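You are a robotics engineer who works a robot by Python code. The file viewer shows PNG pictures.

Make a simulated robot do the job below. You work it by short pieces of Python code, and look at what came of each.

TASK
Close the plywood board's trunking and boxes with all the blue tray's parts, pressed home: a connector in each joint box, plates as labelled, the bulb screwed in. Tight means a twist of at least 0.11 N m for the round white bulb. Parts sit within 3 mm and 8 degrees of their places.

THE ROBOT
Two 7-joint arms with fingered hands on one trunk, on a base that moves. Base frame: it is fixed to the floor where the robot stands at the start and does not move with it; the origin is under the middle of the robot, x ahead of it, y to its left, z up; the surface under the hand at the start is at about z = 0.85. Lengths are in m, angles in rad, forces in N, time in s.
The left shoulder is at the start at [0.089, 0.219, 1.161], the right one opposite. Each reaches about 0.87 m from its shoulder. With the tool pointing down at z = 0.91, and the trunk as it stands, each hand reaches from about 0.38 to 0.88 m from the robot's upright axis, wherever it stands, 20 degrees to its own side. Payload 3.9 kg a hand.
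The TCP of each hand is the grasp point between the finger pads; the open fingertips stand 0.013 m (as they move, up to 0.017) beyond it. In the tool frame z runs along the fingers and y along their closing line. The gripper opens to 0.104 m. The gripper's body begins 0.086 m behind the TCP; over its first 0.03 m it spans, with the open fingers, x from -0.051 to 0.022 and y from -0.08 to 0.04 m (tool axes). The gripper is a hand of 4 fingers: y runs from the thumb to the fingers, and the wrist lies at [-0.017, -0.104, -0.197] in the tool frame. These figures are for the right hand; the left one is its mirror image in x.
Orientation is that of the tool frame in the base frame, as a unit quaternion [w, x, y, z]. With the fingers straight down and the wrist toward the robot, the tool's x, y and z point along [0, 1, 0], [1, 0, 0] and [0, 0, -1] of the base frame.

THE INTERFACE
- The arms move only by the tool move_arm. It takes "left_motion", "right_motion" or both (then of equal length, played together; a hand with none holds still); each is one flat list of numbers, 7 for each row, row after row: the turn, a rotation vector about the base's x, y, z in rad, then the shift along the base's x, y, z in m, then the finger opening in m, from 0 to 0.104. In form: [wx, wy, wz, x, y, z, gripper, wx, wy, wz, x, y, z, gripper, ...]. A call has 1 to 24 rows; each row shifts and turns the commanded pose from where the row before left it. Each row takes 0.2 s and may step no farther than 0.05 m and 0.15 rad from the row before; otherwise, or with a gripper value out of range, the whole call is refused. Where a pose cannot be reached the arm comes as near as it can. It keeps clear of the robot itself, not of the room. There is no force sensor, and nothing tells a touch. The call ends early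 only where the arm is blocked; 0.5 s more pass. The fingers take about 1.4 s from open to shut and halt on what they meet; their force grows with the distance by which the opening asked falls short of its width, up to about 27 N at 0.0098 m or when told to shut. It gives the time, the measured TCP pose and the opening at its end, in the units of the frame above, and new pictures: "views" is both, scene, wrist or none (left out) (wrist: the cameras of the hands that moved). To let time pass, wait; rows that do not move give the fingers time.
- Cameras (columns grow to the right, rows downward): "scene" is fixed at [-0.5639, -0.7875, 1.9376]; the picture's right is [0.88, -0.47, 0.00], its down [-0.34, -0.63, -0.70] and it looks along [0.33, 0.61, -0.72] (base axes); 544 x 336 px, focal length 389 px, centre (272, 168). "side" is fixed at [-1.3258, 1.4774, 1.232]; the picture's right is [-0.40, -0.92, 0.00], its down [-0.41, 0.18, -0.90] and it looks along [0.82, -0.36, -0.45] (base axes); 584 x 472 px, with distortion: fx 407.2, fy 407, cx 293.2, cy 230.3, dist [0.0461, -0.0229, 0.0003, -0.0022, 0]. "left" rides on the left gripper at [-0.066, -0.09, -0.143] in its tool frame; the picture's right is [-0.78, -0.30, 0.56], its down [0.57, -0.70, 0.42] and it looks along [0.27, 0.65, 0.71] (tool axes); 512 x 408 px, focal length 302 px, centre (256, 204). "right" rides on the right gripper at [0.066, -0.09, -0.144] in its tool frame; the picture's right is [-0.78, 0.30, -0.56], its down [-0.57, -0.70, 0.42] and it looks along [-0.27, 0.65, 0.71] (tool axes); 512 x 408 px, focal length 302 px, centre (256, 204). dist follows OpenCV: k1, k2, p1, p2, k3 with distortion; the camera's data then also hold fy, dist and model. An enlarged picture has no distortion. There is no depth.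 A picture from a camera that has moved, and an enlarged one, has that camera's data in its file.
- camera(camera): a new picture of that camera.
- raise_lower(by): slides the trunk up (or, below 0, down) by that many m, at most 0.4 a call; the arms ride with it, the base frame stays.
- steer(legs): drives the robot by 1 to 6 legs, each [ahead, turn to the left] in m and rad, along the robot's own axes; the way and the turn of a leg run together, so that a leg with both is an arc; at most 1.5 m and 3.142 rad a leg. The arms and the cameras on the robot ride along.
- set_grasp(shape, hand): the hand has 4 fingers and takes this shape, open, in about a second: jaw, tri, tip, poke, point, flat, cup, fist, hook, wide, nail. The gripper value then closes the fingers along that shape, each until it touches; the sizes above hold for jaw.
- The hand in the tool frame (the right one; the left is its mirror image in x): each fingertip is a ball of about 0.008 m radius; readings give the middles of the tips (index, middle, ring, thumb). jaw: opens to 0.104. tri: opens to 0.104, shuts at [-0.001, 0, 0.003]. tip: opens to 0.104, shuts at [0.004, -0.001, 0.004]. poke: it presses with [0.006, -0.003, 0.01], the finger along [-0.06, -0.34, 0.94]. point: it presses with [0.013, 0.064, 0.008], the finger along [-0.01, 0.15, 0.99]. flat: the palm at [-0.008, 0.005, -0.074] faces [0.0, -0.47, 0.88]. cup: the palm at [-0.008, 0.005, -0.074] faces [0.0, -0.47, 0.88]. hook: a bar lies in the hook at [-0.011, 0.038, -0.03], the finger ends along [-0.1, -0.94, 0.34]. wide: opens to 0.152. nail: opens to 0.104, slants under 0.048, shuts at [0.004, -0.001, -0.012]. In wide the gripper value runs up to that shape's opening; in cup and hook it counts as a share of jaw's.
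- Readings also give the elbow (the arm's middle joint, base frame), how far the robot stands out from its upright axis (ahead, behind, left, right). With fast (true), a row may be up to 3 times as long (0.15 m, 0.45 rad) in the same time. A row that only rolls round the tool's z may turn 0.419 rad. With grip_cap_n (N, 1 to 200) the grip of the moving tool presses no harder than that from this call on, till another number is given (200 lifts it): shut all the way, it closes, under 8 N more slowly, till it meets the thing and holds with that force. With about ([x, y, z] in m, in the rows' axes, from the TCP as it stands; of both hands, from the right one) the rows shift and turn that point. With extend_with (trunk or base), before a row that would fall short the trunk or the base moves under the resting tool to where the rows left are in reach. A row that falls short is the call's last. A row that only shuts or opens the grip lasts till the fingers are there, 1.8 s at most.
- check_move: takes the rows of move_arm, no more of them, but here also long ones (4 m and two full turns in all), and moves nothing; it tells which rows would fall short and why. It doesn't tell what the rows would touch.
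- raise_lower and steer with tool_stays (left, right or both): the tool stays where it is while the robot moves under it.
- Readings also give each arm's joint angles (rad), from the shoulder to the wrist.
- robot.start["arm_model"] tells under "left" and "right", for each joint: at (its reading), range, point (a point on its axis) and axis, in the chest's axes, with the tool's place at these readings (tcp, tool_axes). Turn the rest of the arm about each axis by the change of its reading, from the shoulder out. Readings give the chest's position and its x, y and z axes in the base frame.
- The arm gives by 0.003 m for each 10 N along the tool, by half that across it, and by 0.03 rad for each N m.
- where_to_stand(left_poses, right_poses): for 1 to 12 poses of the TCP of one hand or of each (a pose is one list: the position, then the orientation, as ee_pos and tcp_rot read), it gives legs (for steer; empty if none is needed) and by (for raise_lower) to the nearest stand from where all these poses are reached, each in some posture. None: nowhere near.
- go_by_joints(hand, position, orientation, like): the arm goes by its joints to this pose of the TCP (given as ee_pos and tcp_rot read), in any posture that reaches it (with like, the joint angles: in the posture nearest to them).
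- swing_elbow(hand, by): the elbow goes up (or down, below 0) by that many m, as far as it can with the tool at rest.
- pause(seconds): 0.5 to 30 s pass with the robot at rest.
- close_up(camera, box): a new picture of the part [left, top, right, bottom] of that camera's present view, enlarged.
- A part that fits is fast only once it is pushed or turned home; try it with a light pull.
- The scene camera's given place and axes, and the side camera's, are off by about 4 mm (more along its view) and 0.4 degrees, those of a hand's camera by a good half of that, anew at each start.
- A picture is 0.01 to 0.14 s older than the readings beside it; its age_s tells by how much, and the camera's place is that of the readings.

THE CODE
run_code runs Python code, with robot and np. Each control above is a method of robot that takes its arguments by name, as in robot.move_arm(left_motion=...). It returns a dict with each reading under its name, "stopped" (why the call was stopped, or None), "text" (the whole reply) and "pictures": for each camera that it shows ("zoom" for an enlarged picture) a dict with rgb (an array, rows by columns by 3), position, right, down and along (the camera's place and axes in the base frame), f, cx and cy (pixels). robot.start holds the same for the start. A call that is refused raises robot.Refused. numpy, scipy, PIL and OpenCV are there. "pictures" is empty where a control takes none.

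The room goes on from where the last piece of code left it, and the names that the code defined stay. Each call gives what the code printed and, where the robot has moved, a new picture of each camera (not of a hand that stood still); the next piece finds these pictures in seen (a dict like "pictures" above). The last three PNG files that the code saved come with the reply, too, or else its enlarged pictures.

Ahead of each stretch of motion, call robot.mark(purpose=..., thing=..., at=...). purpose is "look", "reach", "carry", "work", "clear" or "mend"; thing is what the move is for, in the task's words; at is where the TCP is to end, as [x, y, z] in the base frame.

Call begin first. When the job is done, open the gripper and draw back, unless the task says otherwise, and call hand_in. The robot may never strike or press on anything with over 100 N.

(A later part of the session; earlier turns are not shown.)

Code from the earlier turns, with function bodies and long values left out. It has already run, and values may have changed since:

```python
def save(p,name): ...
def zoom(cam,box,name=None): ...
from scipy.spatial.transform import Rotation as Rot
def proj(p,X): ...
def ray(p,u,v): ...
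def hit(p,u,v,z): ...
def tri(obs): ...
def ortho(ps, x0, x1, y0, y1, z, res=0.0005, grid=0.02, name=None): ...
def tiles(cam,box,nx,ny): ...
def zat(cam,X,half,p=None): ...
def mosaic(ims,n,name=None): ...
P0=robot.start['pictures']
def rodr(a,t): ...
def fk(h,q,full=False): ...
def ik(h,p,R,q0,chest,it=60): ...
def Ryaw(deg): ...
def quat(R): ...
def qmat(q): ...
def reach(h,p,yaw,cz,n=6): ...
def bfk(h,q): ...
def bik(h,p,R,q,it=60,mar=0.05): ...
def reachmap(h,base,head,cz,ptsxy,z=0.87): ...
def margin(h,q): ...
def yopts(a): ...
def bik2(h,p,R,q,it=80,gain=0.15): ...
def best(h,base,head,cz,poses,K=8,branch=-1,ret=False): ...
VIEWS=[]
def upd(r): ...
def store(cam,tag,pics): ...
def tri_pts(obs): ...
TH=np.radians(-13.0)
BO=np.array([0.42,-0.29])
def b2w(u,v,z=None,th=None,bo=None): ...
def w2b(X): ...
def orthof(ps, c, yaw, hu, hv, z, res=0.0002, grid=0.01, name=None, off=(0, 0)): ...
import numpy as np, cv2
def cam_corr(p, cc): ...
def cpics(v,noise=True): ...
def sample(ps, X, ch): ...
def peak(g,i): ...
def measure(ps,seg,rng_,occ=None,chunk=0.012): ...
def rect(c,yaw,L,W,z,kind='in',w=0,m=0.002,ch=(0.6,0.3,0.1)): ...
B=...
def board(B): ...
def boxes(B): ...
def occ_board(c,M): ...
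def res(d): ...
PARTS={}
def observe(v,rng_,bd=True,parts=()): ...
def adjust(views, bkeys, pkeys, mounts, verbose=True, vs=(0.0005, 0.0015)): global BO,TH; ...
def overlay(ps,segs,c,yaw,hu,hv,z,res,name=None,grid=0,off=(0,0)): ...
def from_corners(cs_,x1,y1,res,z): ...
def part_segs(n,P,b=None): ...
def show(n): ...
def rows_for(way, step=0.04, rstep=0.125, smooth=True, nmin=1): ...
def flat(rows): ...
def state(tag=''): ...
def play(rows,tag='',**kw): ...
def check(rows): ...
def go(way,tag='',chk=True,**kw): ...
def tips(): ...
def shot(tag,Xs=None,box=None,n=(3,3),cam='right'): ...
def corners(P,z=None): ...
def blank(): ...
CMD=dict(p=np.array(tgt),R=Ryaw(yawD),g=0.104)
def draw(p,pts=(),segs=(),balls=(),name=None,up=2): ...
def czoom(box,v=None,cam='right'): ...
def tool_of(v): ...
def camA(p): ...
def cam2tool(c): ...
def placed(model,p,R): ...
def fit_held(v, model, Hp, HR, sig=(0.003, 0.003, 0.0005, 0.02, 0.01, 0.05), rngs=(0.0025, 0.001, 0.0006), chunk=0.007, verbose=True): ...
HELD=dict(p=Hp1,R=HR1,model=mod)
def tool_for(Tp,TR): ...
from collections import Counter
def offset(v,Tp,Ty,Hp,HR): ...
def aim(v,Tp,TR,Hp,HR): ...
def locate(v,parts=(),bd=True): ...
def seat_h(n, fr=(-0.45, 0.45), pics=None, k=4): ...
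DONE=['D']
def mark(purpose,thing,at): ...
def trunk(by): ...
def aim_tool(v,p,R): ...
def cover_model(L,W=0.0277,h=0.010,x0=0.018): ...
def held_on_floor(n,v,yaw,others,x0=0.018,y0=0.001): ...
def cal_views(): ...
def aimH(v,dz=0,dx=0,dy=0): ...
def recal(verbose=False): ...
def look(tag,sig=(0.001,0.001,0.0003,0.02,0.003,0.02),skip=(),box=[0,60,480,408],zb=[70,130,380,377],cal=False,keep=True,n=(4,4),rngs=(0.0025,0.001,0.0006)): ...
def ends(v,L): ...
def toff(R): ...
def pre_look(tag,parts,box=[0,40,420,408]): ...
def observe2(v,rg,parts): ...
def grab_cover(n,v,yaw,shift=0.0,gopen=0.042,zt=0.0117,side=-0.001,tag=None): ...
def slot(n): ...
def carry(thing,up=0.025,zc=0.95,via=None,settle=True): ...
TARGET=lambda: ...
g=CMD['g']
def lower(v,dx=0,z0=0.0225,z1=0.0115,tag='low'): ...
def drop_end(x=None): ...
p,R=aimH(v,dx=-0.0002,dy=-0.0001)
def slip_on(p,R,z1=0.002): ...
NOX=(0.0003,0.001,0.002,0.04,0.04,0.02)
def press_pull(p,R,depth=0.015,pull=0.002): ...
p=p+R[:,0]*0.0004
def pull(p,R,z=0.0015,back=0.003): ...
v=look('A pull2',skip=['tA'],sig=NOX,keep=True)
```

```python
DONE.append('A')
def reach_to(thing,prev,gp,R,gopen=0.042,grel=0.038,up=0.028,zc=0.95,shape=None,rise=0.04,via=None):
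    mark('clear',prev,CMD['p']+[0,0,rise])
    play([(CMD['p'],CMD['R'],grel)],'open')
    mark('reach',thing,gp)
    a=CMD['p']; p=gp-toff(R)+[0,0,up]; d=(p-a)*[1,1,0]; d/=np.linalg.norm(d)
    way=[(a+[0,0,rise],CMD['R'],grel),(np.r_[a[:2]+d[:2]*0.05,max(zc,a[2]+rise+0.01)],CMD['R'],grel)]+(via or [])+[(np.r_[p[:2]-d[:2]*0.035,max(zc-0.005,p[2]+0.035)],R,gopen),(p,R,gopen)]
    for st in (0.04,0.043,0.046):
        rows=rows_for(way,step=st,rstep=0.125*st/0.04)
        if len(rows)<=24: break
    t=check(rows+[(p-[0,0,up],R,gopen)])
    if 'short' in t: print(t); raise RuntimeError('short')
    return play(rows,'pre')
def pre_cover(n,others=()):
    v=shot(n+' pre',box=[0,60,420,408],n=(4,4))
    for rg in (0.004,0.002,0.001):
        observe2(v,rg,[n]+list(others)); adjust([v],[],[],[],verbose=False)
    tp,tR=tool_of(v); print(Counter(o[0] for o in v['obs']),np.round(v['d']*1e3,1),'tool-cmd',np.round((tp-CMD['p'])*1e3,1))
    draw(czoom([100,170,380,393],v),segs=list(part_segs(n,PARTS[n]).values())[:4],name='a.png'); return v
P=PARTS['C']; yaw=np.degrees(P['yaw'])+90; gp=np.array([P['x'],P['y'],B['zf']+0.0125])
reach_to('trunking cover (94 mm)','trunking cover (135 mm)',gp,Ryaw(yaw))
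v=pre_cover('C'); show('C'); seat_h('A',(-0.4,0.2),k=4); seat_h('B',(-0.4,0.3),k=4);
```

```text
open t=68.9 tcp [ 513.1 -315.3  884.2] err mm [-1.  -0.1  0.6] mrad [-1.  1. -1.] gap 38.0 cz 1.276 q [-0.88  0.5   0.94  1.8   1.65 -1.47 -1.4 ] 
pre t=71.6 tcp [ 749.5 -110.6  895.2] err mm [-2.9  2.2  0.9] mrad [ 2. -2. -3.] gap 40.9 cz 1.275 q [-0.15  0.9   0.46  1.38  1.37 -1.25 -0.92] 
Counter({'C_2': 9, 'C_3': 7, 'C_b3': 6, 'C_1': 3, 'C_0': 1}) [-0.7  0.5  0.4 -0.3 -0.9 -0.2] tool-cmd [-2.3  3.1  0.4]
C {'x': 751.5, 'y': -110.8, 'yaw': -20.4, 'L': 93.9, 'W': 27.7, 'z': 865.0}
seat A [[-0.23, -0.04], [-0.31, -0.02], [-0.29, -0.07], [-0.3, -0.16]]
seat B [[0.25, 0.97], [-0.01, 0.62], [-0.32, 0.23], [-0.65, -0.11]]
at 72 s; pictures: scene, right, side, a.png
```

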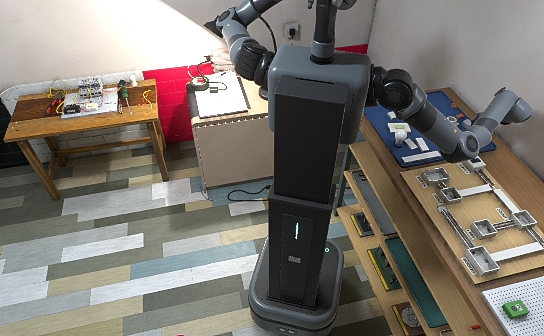

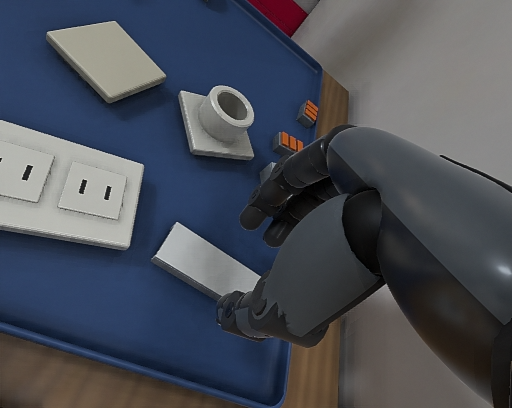

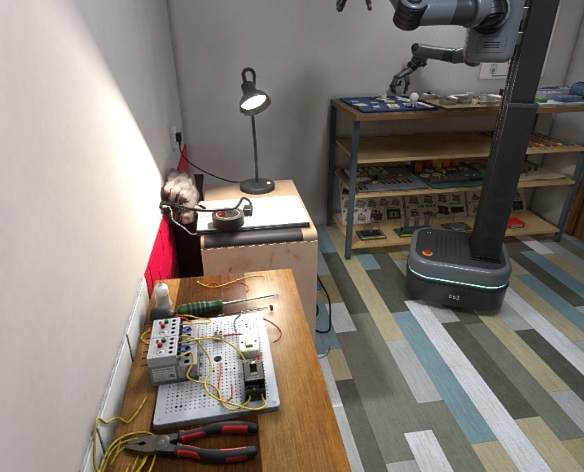

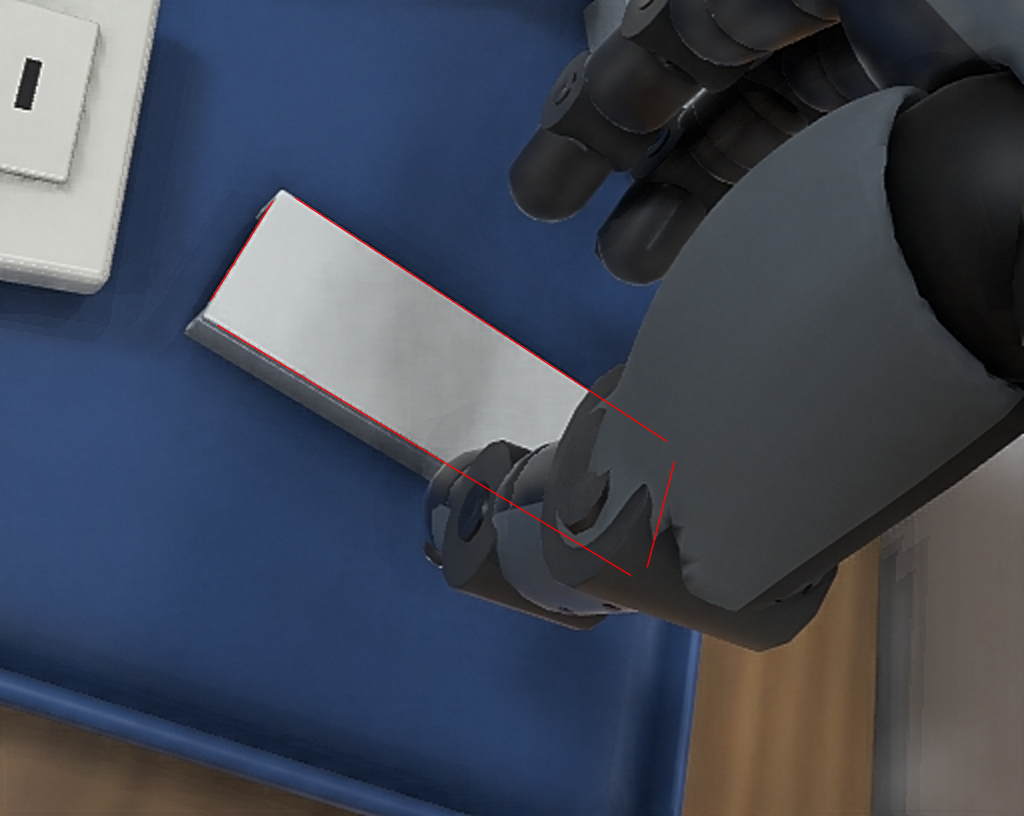

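```python
v=grab_cover('C',v,yaw)
held_on_floor('C',v,yaw,[])
print(slot('C'))
assert abs(HELD['p'][1]-0.001)<0.0015 and abs(HELD['p'][0])<0.004
TARGET=lambda: slot('C')
carry('trunking cover (94 mm)',up=0.0235)
v=look('C hover',skip=['tC'],cal=True); print(Counter(o[0] for o in v['obs']))
```

```text
grip t=73.3 tcp [ 751.9 -113.   866.3] err mm [-1.6  1.9  1.1] mrad [ 1.  1. -5.] gap 27.3 cz 1.275 q [-0.12  0.88  0.42  1.3   1.36 -1.22 -0.97] 
[[0.0091, 0.0209, 0.0029], [-0.0111, 0.0204, 0.003], [-0.0304, -0.0068, -0.0548], [0.0002, -0.0187, 0.0016]]
before [1.  1.1 2.7]
held: pos [1.06 1.26 2.84] rot deg [-0.1  -0.01  1.65] n [3 4 3 4] med 0.05 sd [0.1 0.2 0.3 2.7 2.  4.7]
(array([ 0.48103878, -0.46471804,  0.87995322]), np.float64(76.66585957378388), np.float64(0.09509350859274593))
hover t=76.6 tcp [ 480.9 -464.   906.9] err mm [-2.3  3.1 -0.1] mrad [ 4.  2. -0.] gap 23.0 cz 1.276 q [-0.86  0.63  1.16  1.31  1.69 -1.74 -1.74] 
located with 32 edges, view noise [-0.8  0.6  1.3 -0.5 -1.2  1.2]
mount [ 0.9  2.   0.8 -1.2 -1.1  0.2] view [-0.7  0.5  1.1 -0.7 -1.   1. ]
held: pos [ 0.97 -0.04  3.01] rot deg [ 1.53 -0.04  1.43] n [4 0 3 4] med 0.02 sd [ 0.1  0.2  0.3 11.2  2.9  4.9]
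part - seat (x along, y across, up) mm [ 0.7   0.89 23.96] turn deg [-0.15  0.08  0.13]  tool-cmd [-1.6  3.2 -0. ] [ 5.2  0.5 -1.3]
Counter({'tH0': 5, 'tH1': 4, 'J10': 2, 'J11': 2, 'J12': 2, 'J13': 2, 'J20': 2, 'J23': 2, 'La1': 2, 'La2': 2, 'La3': 2, 'Sw0': 2, 'Sw1': 1, 'Sw3': 1, 'tG1': 1})
at 77 s; pictures: scene, right, side, a.png
```

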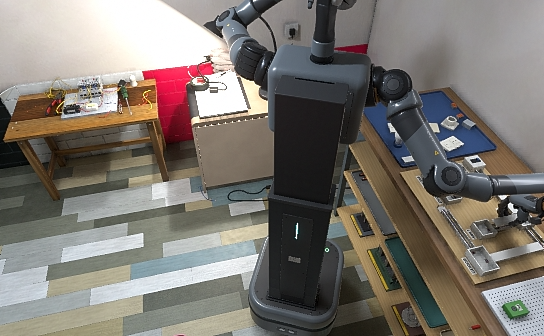

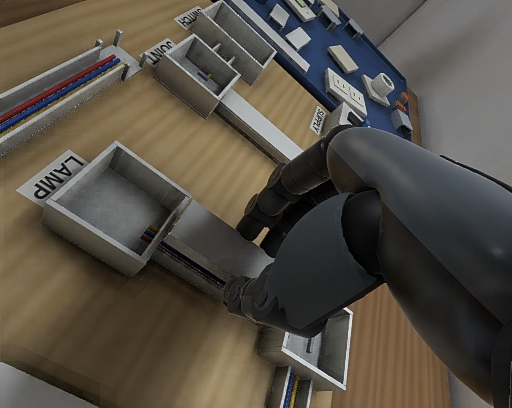

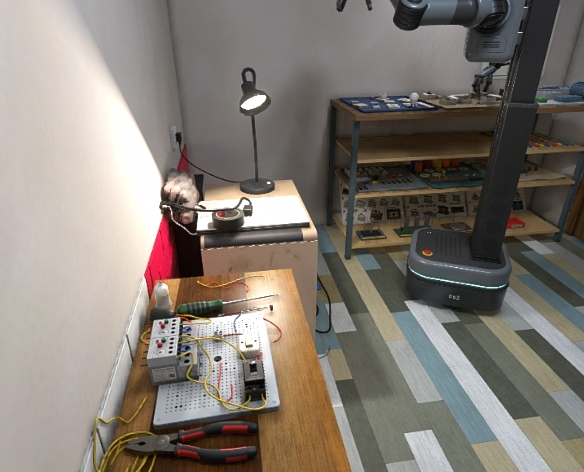

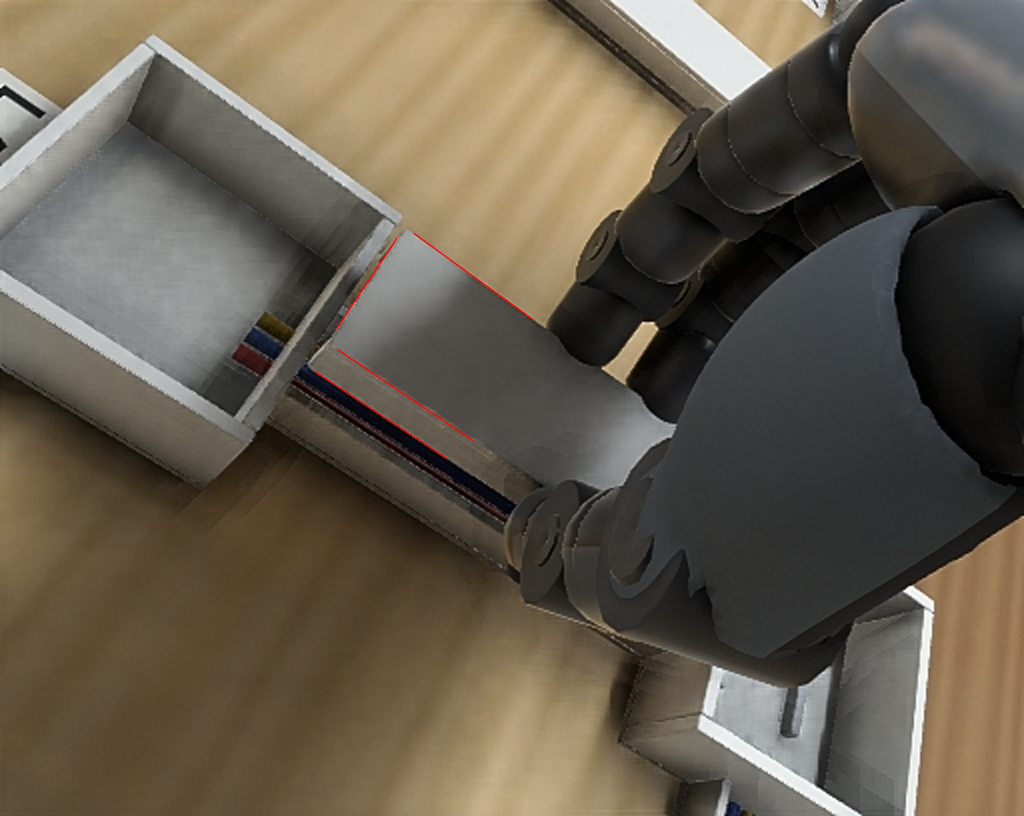

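```python
drop_end()
p,R=aimH(v,dx=0.0,dy=0.0005); g=CMD['g']
play([(p+[0,0,z],R,g) for z in (0.0225,0.0205,0.018,0.015,0.0115)],'low')
v=look('C low',skip=['tC'],sig=NOX,keep=False)
save(zoom('right',[140,170,240,250]),'b.png')
```

```text
low t=77.9 tcp [ 482.6 -466.9  895.3] err mm [-1.1  0.8  0.7] mrad [ 7.  1. -0.] gap 23.0 cz 1.276 q [-0.84  0.64  1.15  1.28  1.67 -1.73 -1.76] 
located with 30 edges, view noise [ 0.3  0.1 -1.2  0.4  0.5  0.1]
held: pos [0.97 0.66 4.93] rot deg [-2.92 -0.62  1.69] n [4 1 4] med 0.05 sd [ 0.3  0.4  0.8 13.5 21.7 12.1]
part - seat (x along, y across, up) mm [0.14 0.31 9.7 ] turn deg [-4.5  -0.35 -0.15]  tool-cmd [-1.9  2.3  0.1] [6.6 3.1 0.7]
at 78 s; pictures: scene, right, side, a.png, b.png
```

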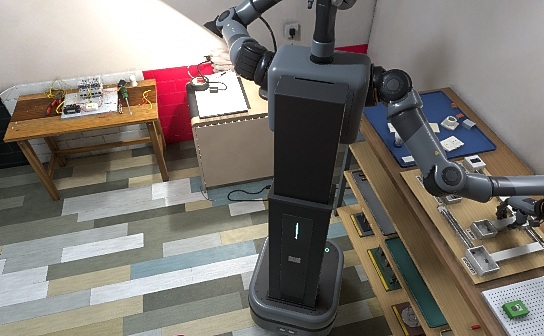

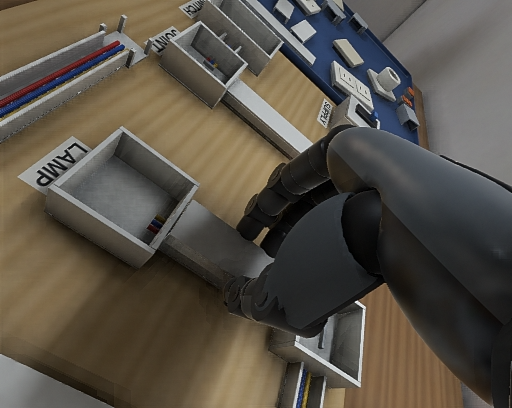

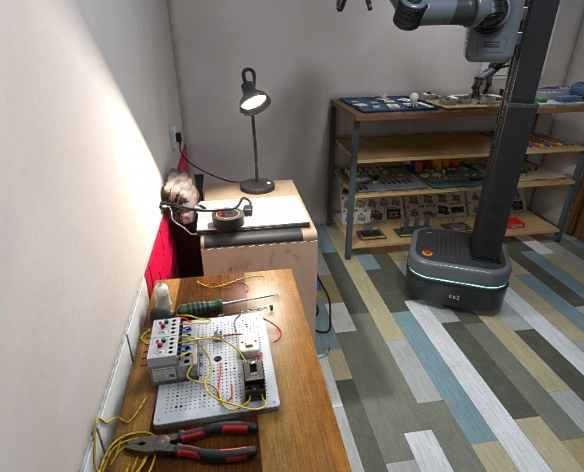

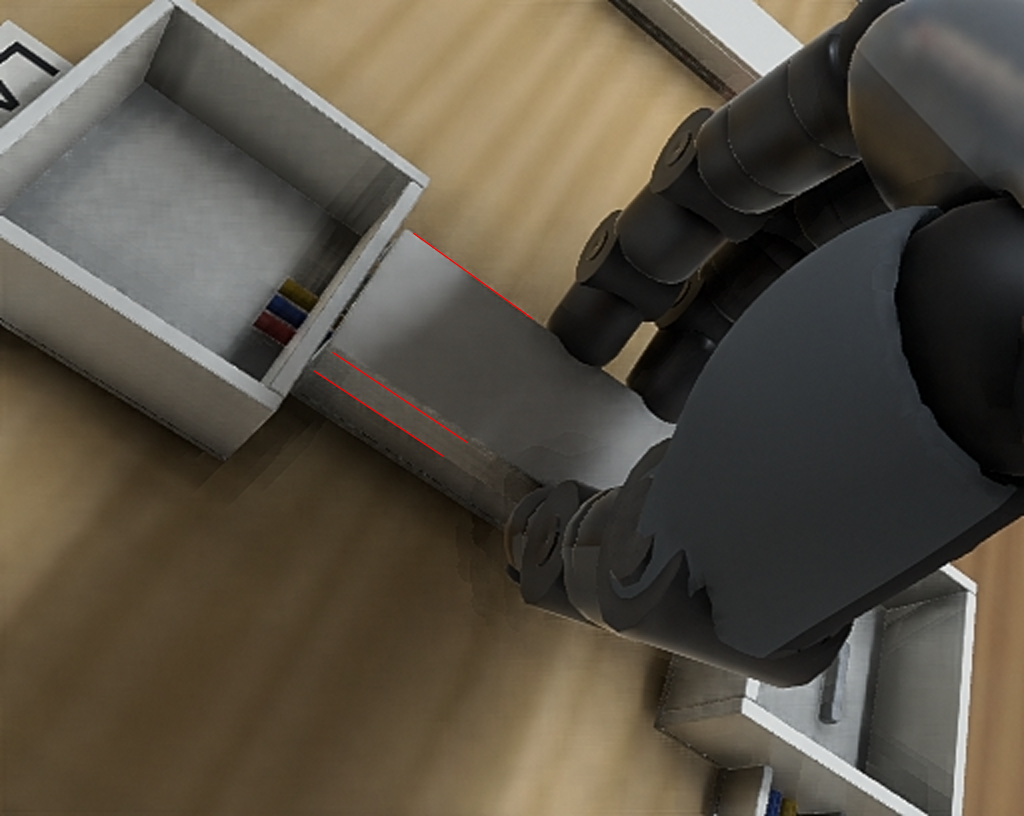

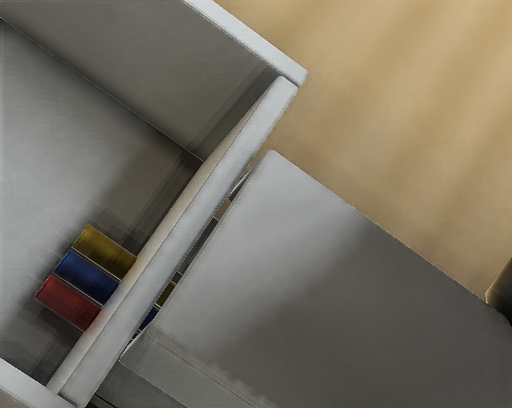

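```python
offset(v,*TARGET()[:2],HELD['p'],HELD['R'])
p,R=aimH(v); mark('work','trunking cover (94 mm)',p)
slip_on(p,R,0.001)
v=look('C in',skip=['tC'],sig=(0.0003,0.001,0.001,0.01,0.02,0.02),keep=False); offset(v,*TARGET()[:2],HELD['p'],HELD['R']);
```

```text
part - seat (x along, y across, up) mm [ 0.11 -0.44 11.61] turn deg [-0.04  0.16  0.11]  tool-cmd [-1.9  2.3  0.1] [6.6 3.1 0.7]
in t=79.2 tcp [ 483.  -464.3  884.5] err mm [-0.9  2.9  0.5] mrad [ 1. -2.  2.] gap 24.3 cz 1.276 q [-0.83  0.63  1.13  1.26  1.66 -1.71 -1.78] 
located with 31 edges, view noise [ 0.2  0.6  0.9 -1.4  0.  -0.9]
held: pos [ 0.97 -0.62  2.46] rot deg [1.6  0.67 1.1 ] n [4 2 3] med 0.04 sd [ 0.3  0.3  0.6  6.4 14.7  9.6]
part - seat (x along, y across, up) mm [-0.26 -0.08  2.15] turn deg [0.16 0.42 0.45]  tool-cmd [-1.6  2.7  0.7] [ 4.2 -1.5  2.5]
part - seat (x along, y across, up) mm [-0.24  0.51  1.62] turn deg [ 0.07 -0.29  0.1 ]  tool-cmd [-1.6  2.7  0.7] [ 4.2 -1.5  2.5]
at 79 s; pictures: scene, right, side, a.png
```

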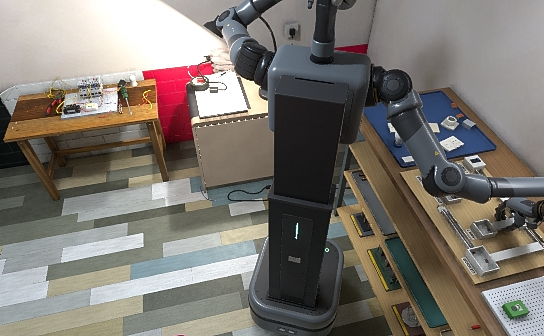

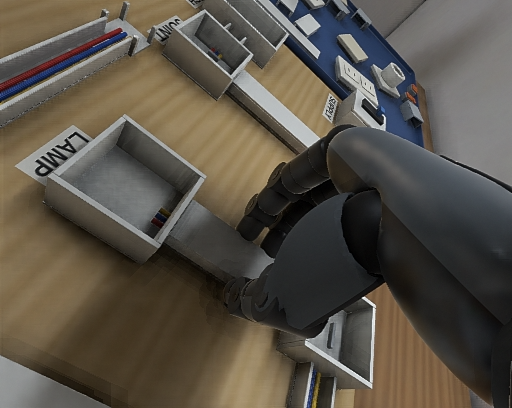

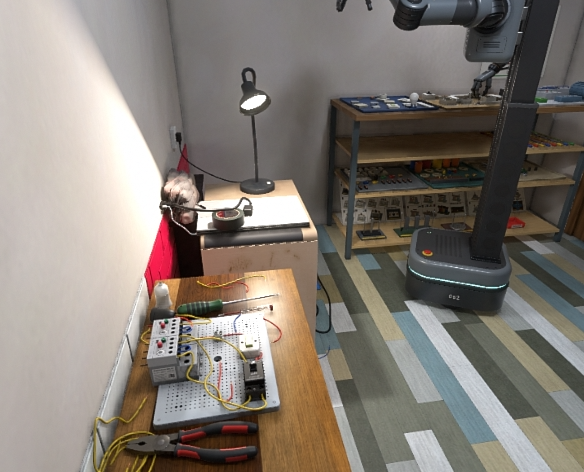

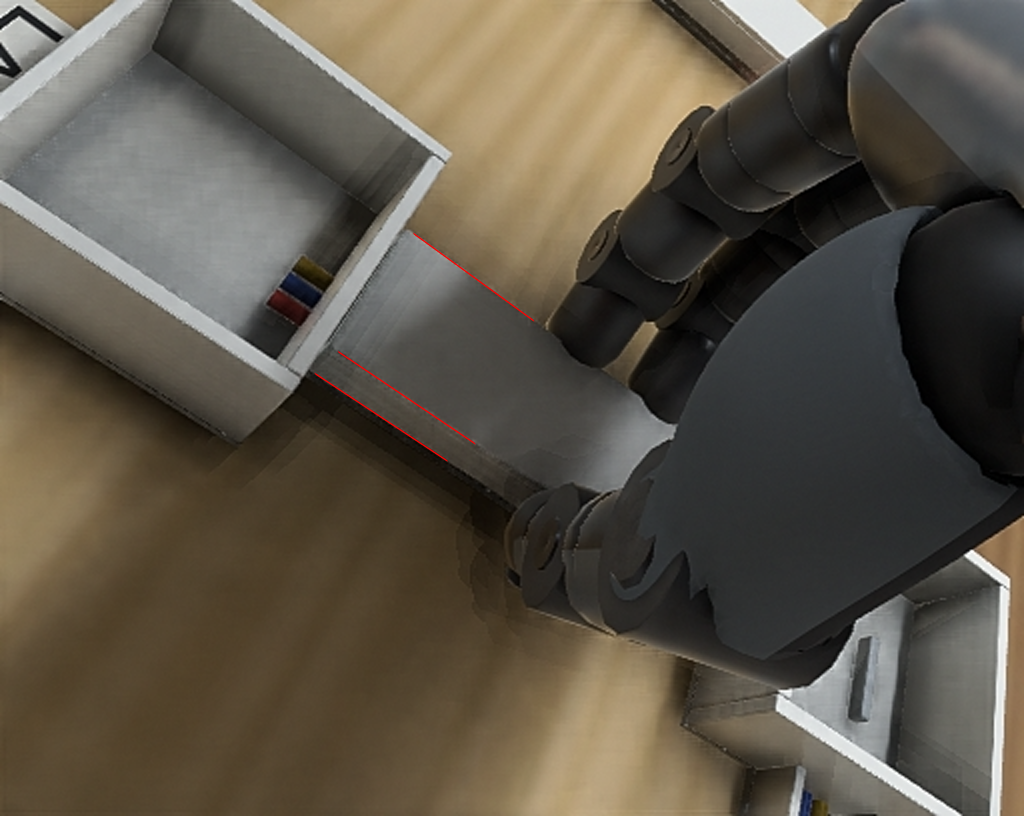

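```python
def press(p,R,depth=0.0175,slip=0.004):
    g=CMD['g']; play([(p+[0,0,z],R,g) for z in np.linspace(-0.003,-depth,4)],'press'); HELD['p']=HELD['p']+[0,0,-slip]
press(p,R)
MID=(0.0003,0.001,0.002,0.01,0.01,0.02)
v=look('C press',skip=['tC'],sig=MID,keep=True); seat_h('C',(-0.35,0.35),k=4);
```

```text
press t=80.3 tcp [ 483.6 -465.1  877.9] err mm [-0.3  2.1 12.4] mrad [ -2. -12.   6.] gap 25.6 cz 1.278 q [-0.81  0.64  1.12  1.24  1.64 -1.7  -1.81] 
located with 30 edges, view noise [-0.  -1.2  1.3  0.9 -0.1  1.6]
held: pos [ 0.97 -0.81 -1.42] rot deg [1.81 0.26 1.75] n [4 4 4] med 0.06 sd [0.3 0.3 0.5 5.8 9.3 7. ]
part - seat (x along, y across, up) mm [ 0.38  0.09 -0.28] turn deg [ 0.51 -0.59 -0.11]  tool-cmd [-2.1  3.3 12.9] [ -0.8 -11.2   4.3]
seat C [[0.12, -5.96], [-2.5, 1.41], [-0.95, -1.05], [-0.62, -0.57]]
at 80 s; pictures: scene, right, left, side, a.png
```

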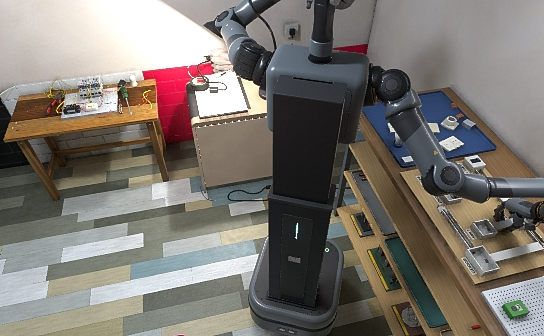

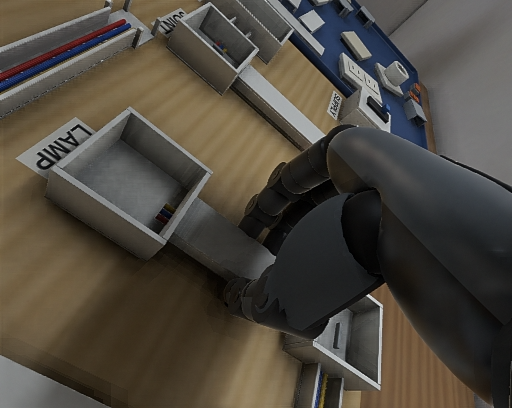

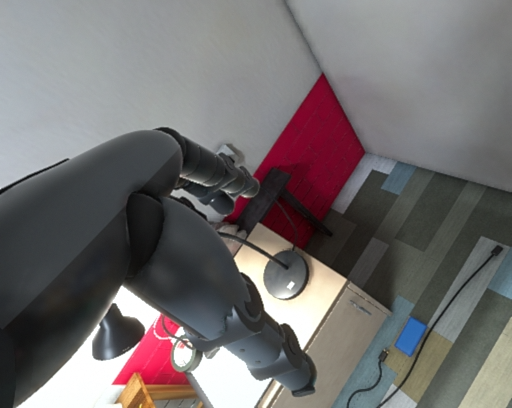

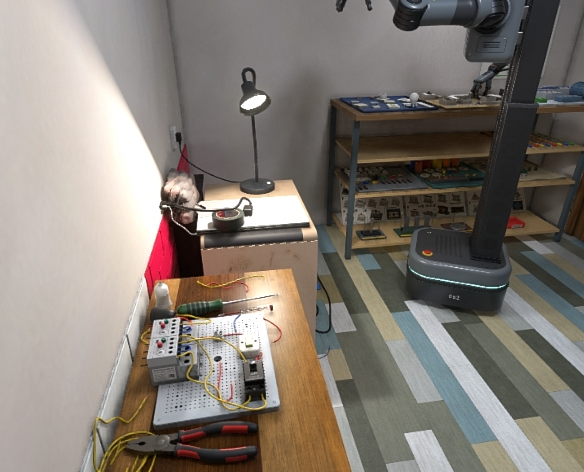

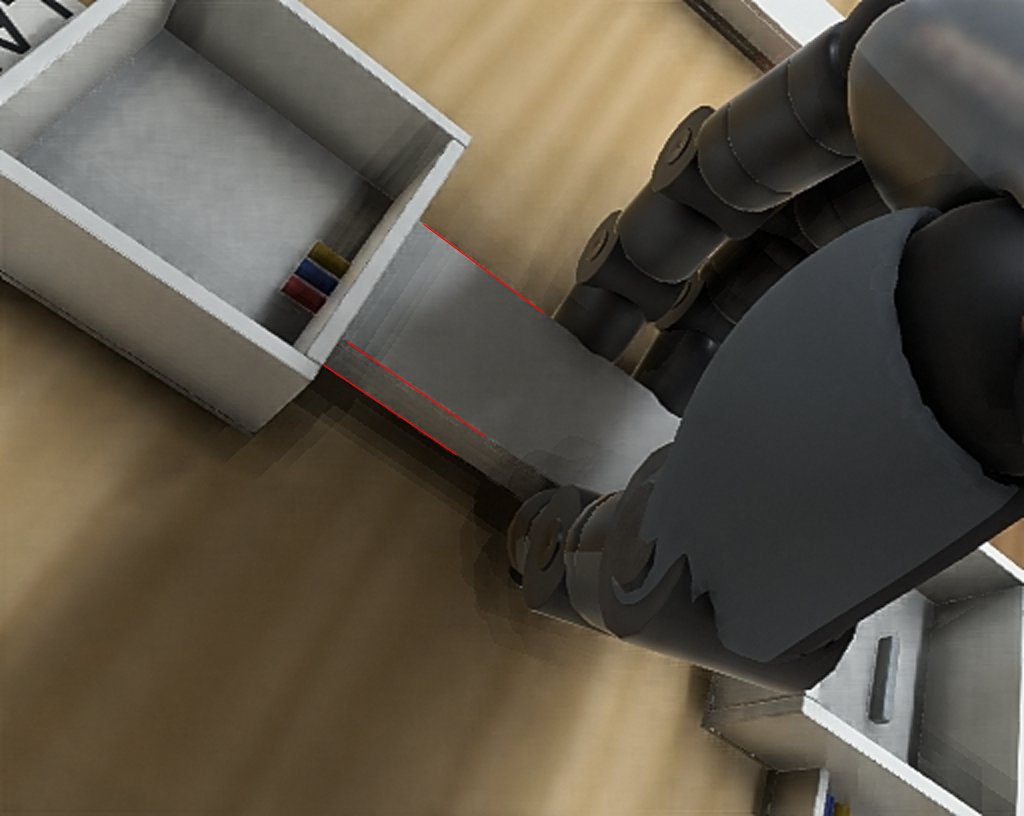

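```python
pull(p,R,0.001)
v=look('C pull',skip=['tC'],sig=MID,keep=True)
vh=[x for x in VIEWS if x['tag']=='h48' and x['cam']=='scene'][0]
a=orthof(cpics(vh),(0.45,0.025),0,0.04,0.04,B['zf'],0.00015,0.005)
b=orthof(cpics(vh),(0.45,0.025),0,0.04,0.04,0.921,0.00015,0.005)
c=orthof(cpics([x for x in VIEWS if x['tag']=='A hover'][0]),(0.45,0.025),0,0.04,0.04,B['zf'],0.00015,0.005)
d=orthof(cpics([x for x in VIEWS if x['tag']=='up' and x['cam']=='left'][0]),(0.45,0.025),0,0.04,0.04,0.921,0.00015,0.005)
mosaic([a,b,c,d],2,'b.png');
```

```text
pull t=81.2 tcp [ 482.6 -466.4  883. ] err mm [-1.3  0.8 -1. ] mrad [ 3. -2. -0.] gap 22.6 cz 1.276 q [-0.84  0.64  1.12  1.26  1.68 -1.69 -1.79] 
located with 33 edges, view noise [-0.6  0.4 -0.3  1.  -1.6 -1.4]
held: pos [ 0.97 -0.07  2.03] rot deg [2.15 0.21 1.39] n [3 4 4] med 0.03 sd [0.3 0.3 0.6 5.7 9.3 6.9]
part - seat (x along, y across, up) mm [ 0.47  0.   -0.07] turn deg [ 0.64 -0.09  0.16]  tool-cmd [-2.4  2.5 -2. ] [ 5.  -2.5  2.7]
at 81 s; pictures: scene, right, left, side, a.png, b.png
```

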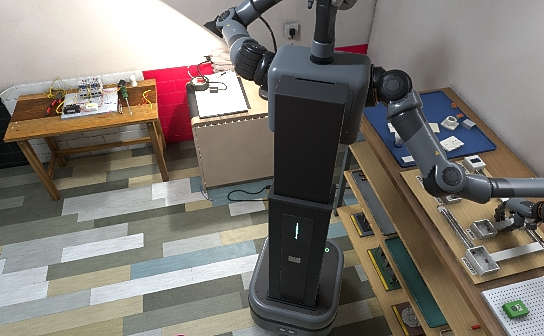

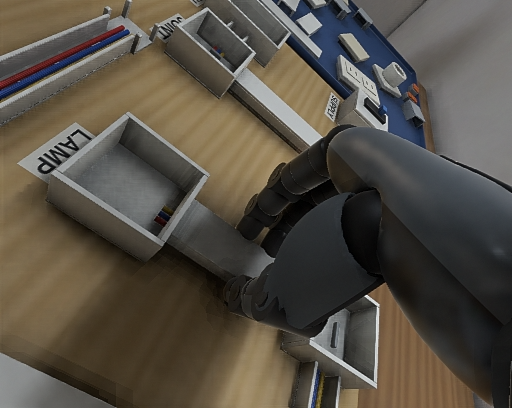

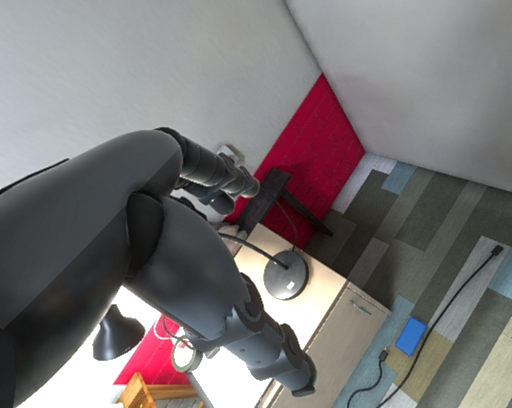

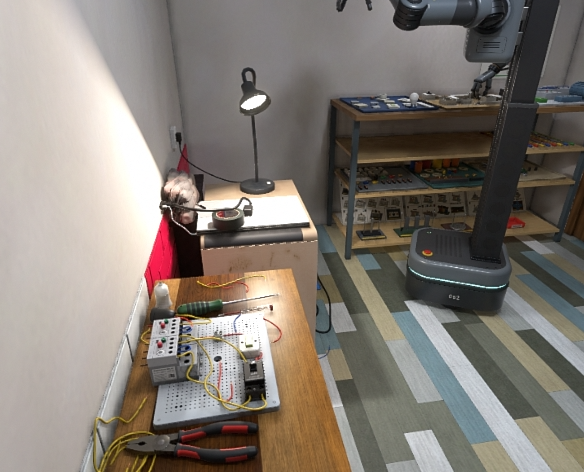

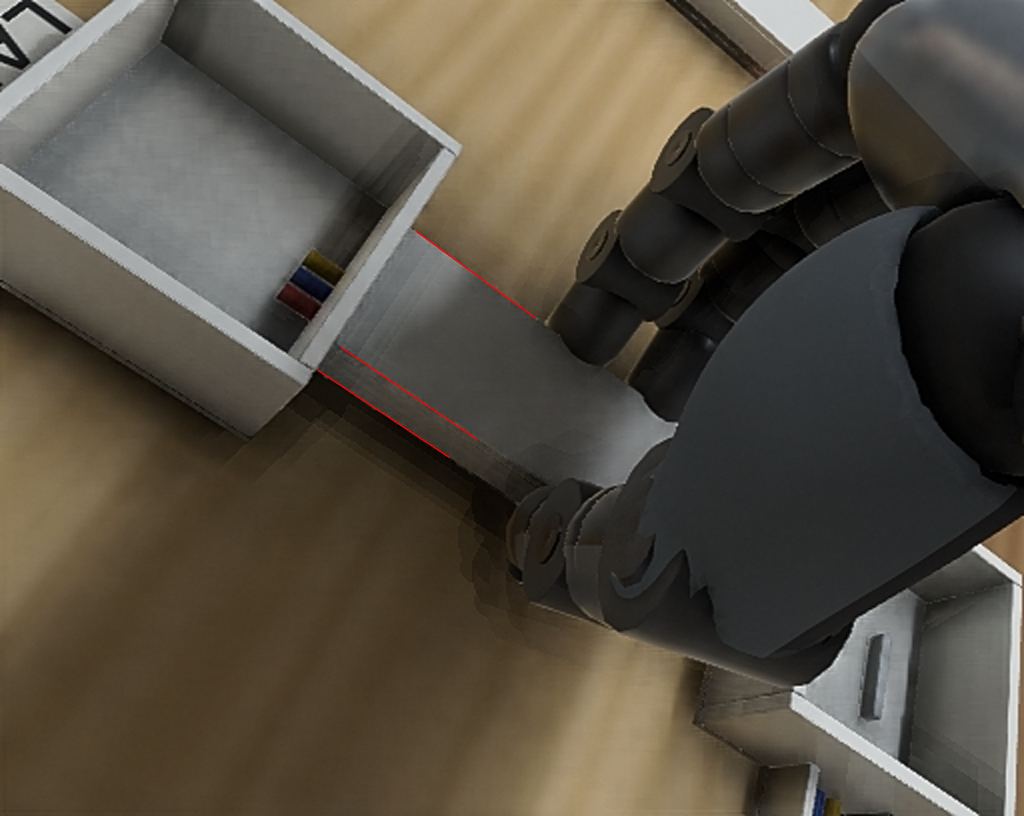

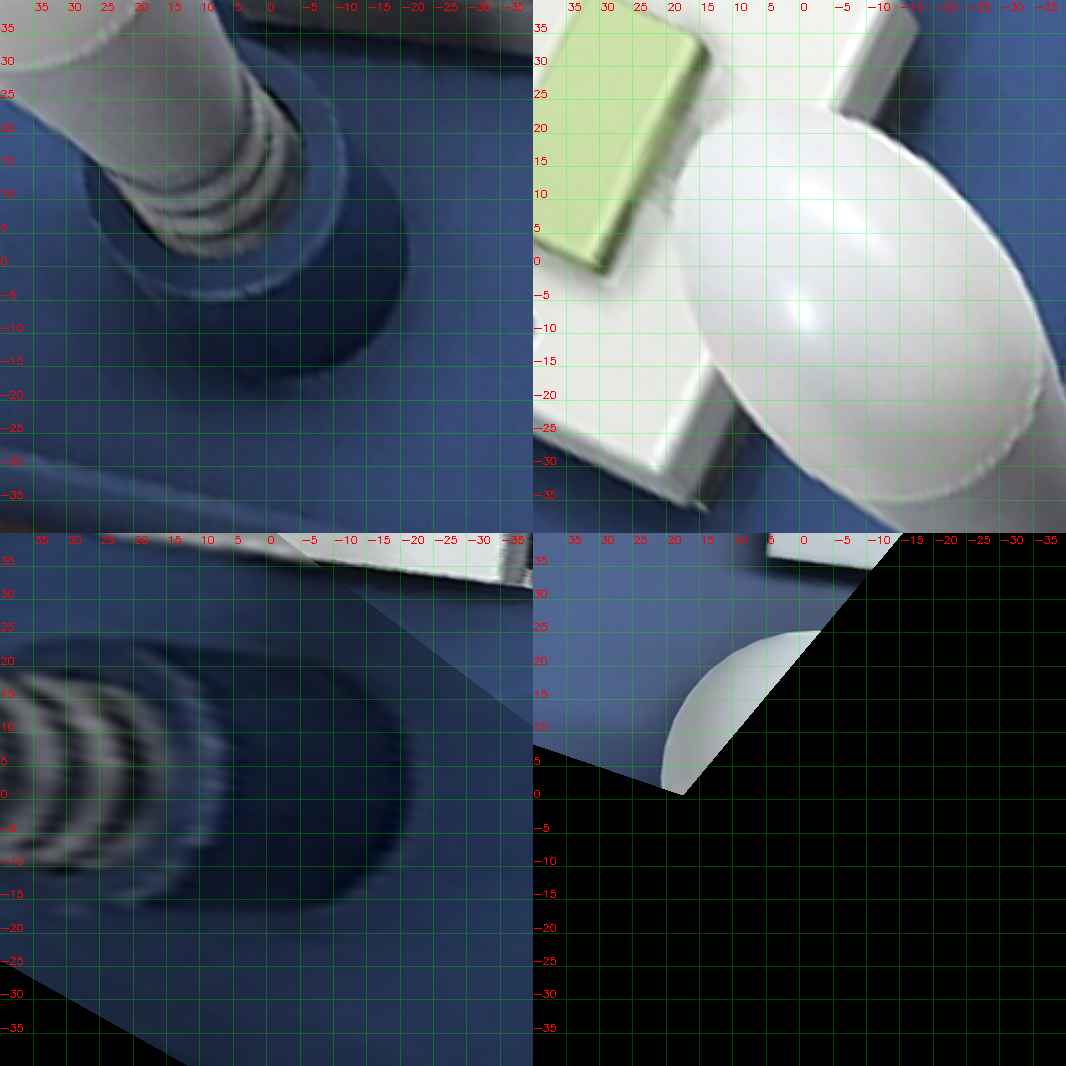

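```python
DONE.append('C')
BULB=np.array([0.4525,0.0235,0.913])
def Rtilt(yaw,t):   # lean the hand's top toward the tool's -x by t degrees
    return Ryaw(yaw)@Rot.from_euler('y',t,degrees=True).as_matrix()
P=PARTS['G']; yaw=np.degrees(P['yaw'])-90; show('G')
RG=Rtilt(yaw,30); print(np.round(RG,2))
gp=np.array([P['x'],P['y'],B['zf']+0.012])+Ryaw(yaw)[:,0]*(-0.007-0.0055)
Tp,Ty,_=slot('G')
way=[(CMD['p']+[0,0,0.06],CMD['R'],0.04),(np.array([0.53,-0.2,0.96]),Rtilt(20,15),0.04),(gp-RG[:,2]*0.06,RG,0.04),(gp,RG,0.04),(gp-RG[:,2]*0.08,RG,0.04),(Tp+[0,0,0.08],Rtilt(Ty,30),0.04),(Tp-[0,0,0.015],Rtilt(Ty,30),0.04)]
print(robot.check_move(right_motion=flat(way))['text'])
```

```text
G {'x': 497.3, 'y': -2.2, 'yaw': 83.0, 'L': 58.1, 'W': 27.7, 'z': 865.0}
[[ 0.11  0.99  0.06]
 [ 0.86 -0.12  0.5 ]
 [ 0.5   0.   -0.87]]
right hand would fall short: row 6 (row 6: joint 1, 4 at its end (1 is at the shoulder); short by 0.488 m and 0.122 rad; another posture of the arm reaches the last pose; with extend_with the robot looks for a place from which the rows are in reach)
right fingertips at the last pose, as now bent (base frame): [[0.562, -0.532, 0.866], [0.557, -0.549, 0.856], [0.523, -0.593, 0.906], [0.522, -0.532, 0.862]]
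at 81 s; pictures: scene, side
```

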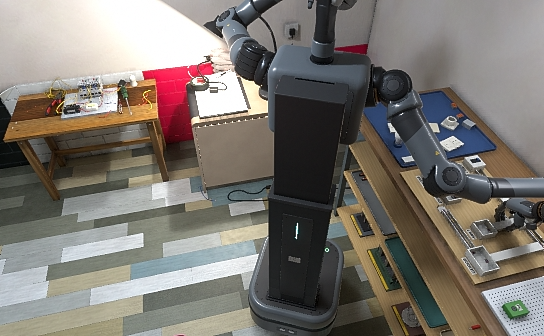

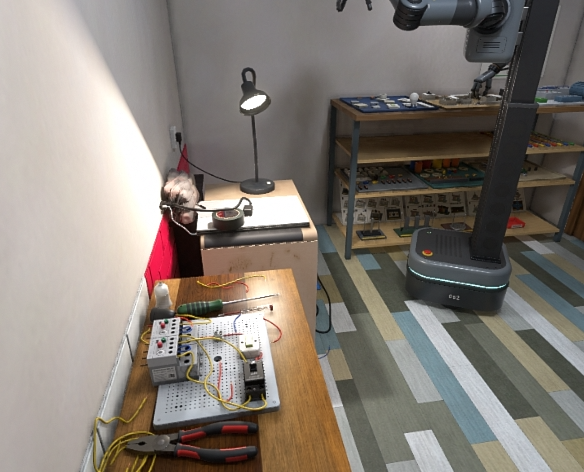

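```python
way=[(CMD['p']+[0,0,0.06],CMD['R'],0.04),(np.array([0.56,-0.2,0.96]),Rtilt(20,15),0.04),(gp-RG[:,2]*0.06,RG,0.04),(gp,RG,0.04),(gp-RG[:,2]*0.04,RG,0.04),(np.array([0.62,-0.12,0.94]),Rtilt(-8,25),0.04),(np.array([0.62,-0.35,0.94]),Rtilt(-10,25),0.04),(Tp+[0,0,0.06],Rtilt(Ty,30),0.04),(Tp-[0,0,0.015],Rtilt(Ty,30),0.04)]
print(robot.check_move(right_motion=flat(way))['text'])
sc,q,el=best('right',(0,0),48,1.277,[(w[0],w[1]) for w in way],K=10,ret=True); print(np.round(sc,2)); print(np.round(q,2)); print(np.round(el[:,2]+1.277,2))
```

```text
every row is in reach
right fingertips at the last pose, as now bent (base frame): [[0.562, -0.532, 0.866], [0.557, -0.549, 0.856], [0.523, -0.592, 0.906], [0.522, -0.532, 0.862]]
[0.23 0.23 0.03 0.21 0.1  0.26 0.67 0.56 0.64]
[[-0.9   0.65  1.22  1.37  1.72 -1.78 -1.68]
 [-0.63  0.2   0.96  2.28  1.04 -1.38 -0.08]
 [-1.06  0.3   0.1   2.49  0.07 -0.69  1.21]
 [-0.94  0.32 -0.03  2.3  -0.13 -0.63  1.36]
 [-1.04  0.41  0.03  2.41 -0.06 -0.64  1.4 ]
 [-0.62  0.28  0.58  2.26  0.55 -1.07  0.73]
 [-0.43  0.28  1.27  1.85  0.98 -1.34  0.03]
 [-0.59  0.55  1.6   1.2   1.3  -1.45 -0.38]
 [-0.5   0.59  1.61  0.96  1.23 -1.37 -0.57]]
[1.16 1.05 1.13 1.1  1.13 1.05 1.03 1.09 1.09]
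at 81 s; pictures: scene, side
```

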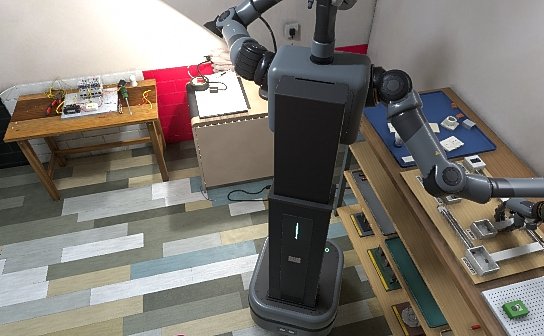

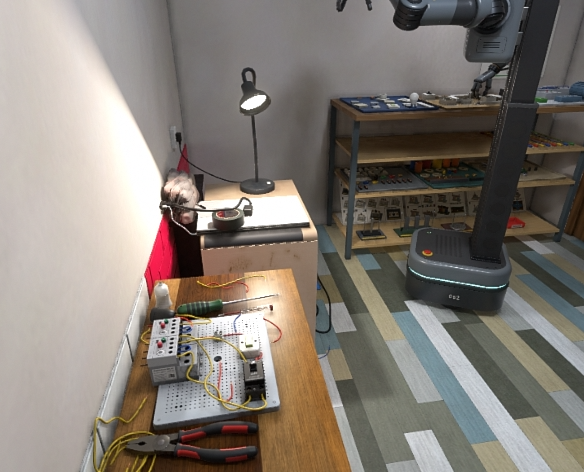

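```python
mosaic([zat('side',CMD['p']+[0,0,0.03],22,P0['side']),zat('scene',CMD['p']+[0,0,0.02],26,P0['scene'])],2,'a.png')
vC=[x for x in VIEWS if x['tag']=='C pre'][0]; vL=[x for x in VIEWS if x['tag']=='up' and x['cam']=='left'][0]; vL0=VIEWS[1]; vR0=VIEWS[2]
ims=[]
for c,yw in (((0.848,0.102),-17),((0.815,0.034),0)):
    for x in (vL,vL0,vh,vC): ims.append(orthof(cpics(x),c,np.radians(yw),0.025,0.025,0.8655,0.00015,0.005))
mosaic(ims,4,'b.png')
ims=[]
for x in [y for y in VIEWS if y['tag'] in('A low','A hover')]+[vR0,[y for y in VIEWS if y['tag']=='up' and y['cam']=='right'][0]]:
    ims.append(orthof(cpics(x),BO,TH,0.03,0.03,B['zb']-0.02,0.00012,0.005))
mosaic(ims,2,'c.png'); print(B)
```

```text
{'bx': np.float64(0.4179802827810674), 'by': np.float64(-0.2902245839280153), 'th': np.float64(-0.23257344953647383), 'zb': np.float64(0.8895463652919998), 'zt': np.float64(0.8774562805360137), 'uT': np.float64(0.17718029944877656), 'vSup': np.float64(0.11999965446364151), 'vJ2': np.float64(-0.15525516054320698), 'vC': np.float64(-0.25649512653062834), 'uL': np.float64(0.02603711857600147), 'vSw': np.float64(0.09714999618663141), 'uS': np.float64(-0.052032713620911844), 'vE': -0.036, 'sq': np.float64(0.05302902931283261), 'lg': np.float64(0.0810389837740063), 'tw': np.float64(0.019607332792799335), 'zf': np.float64(0.8538737044390301), 'zc': np.float64(0.8637521265700573)}
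at 81 s; pictures: a.png, b.png, c.png
```

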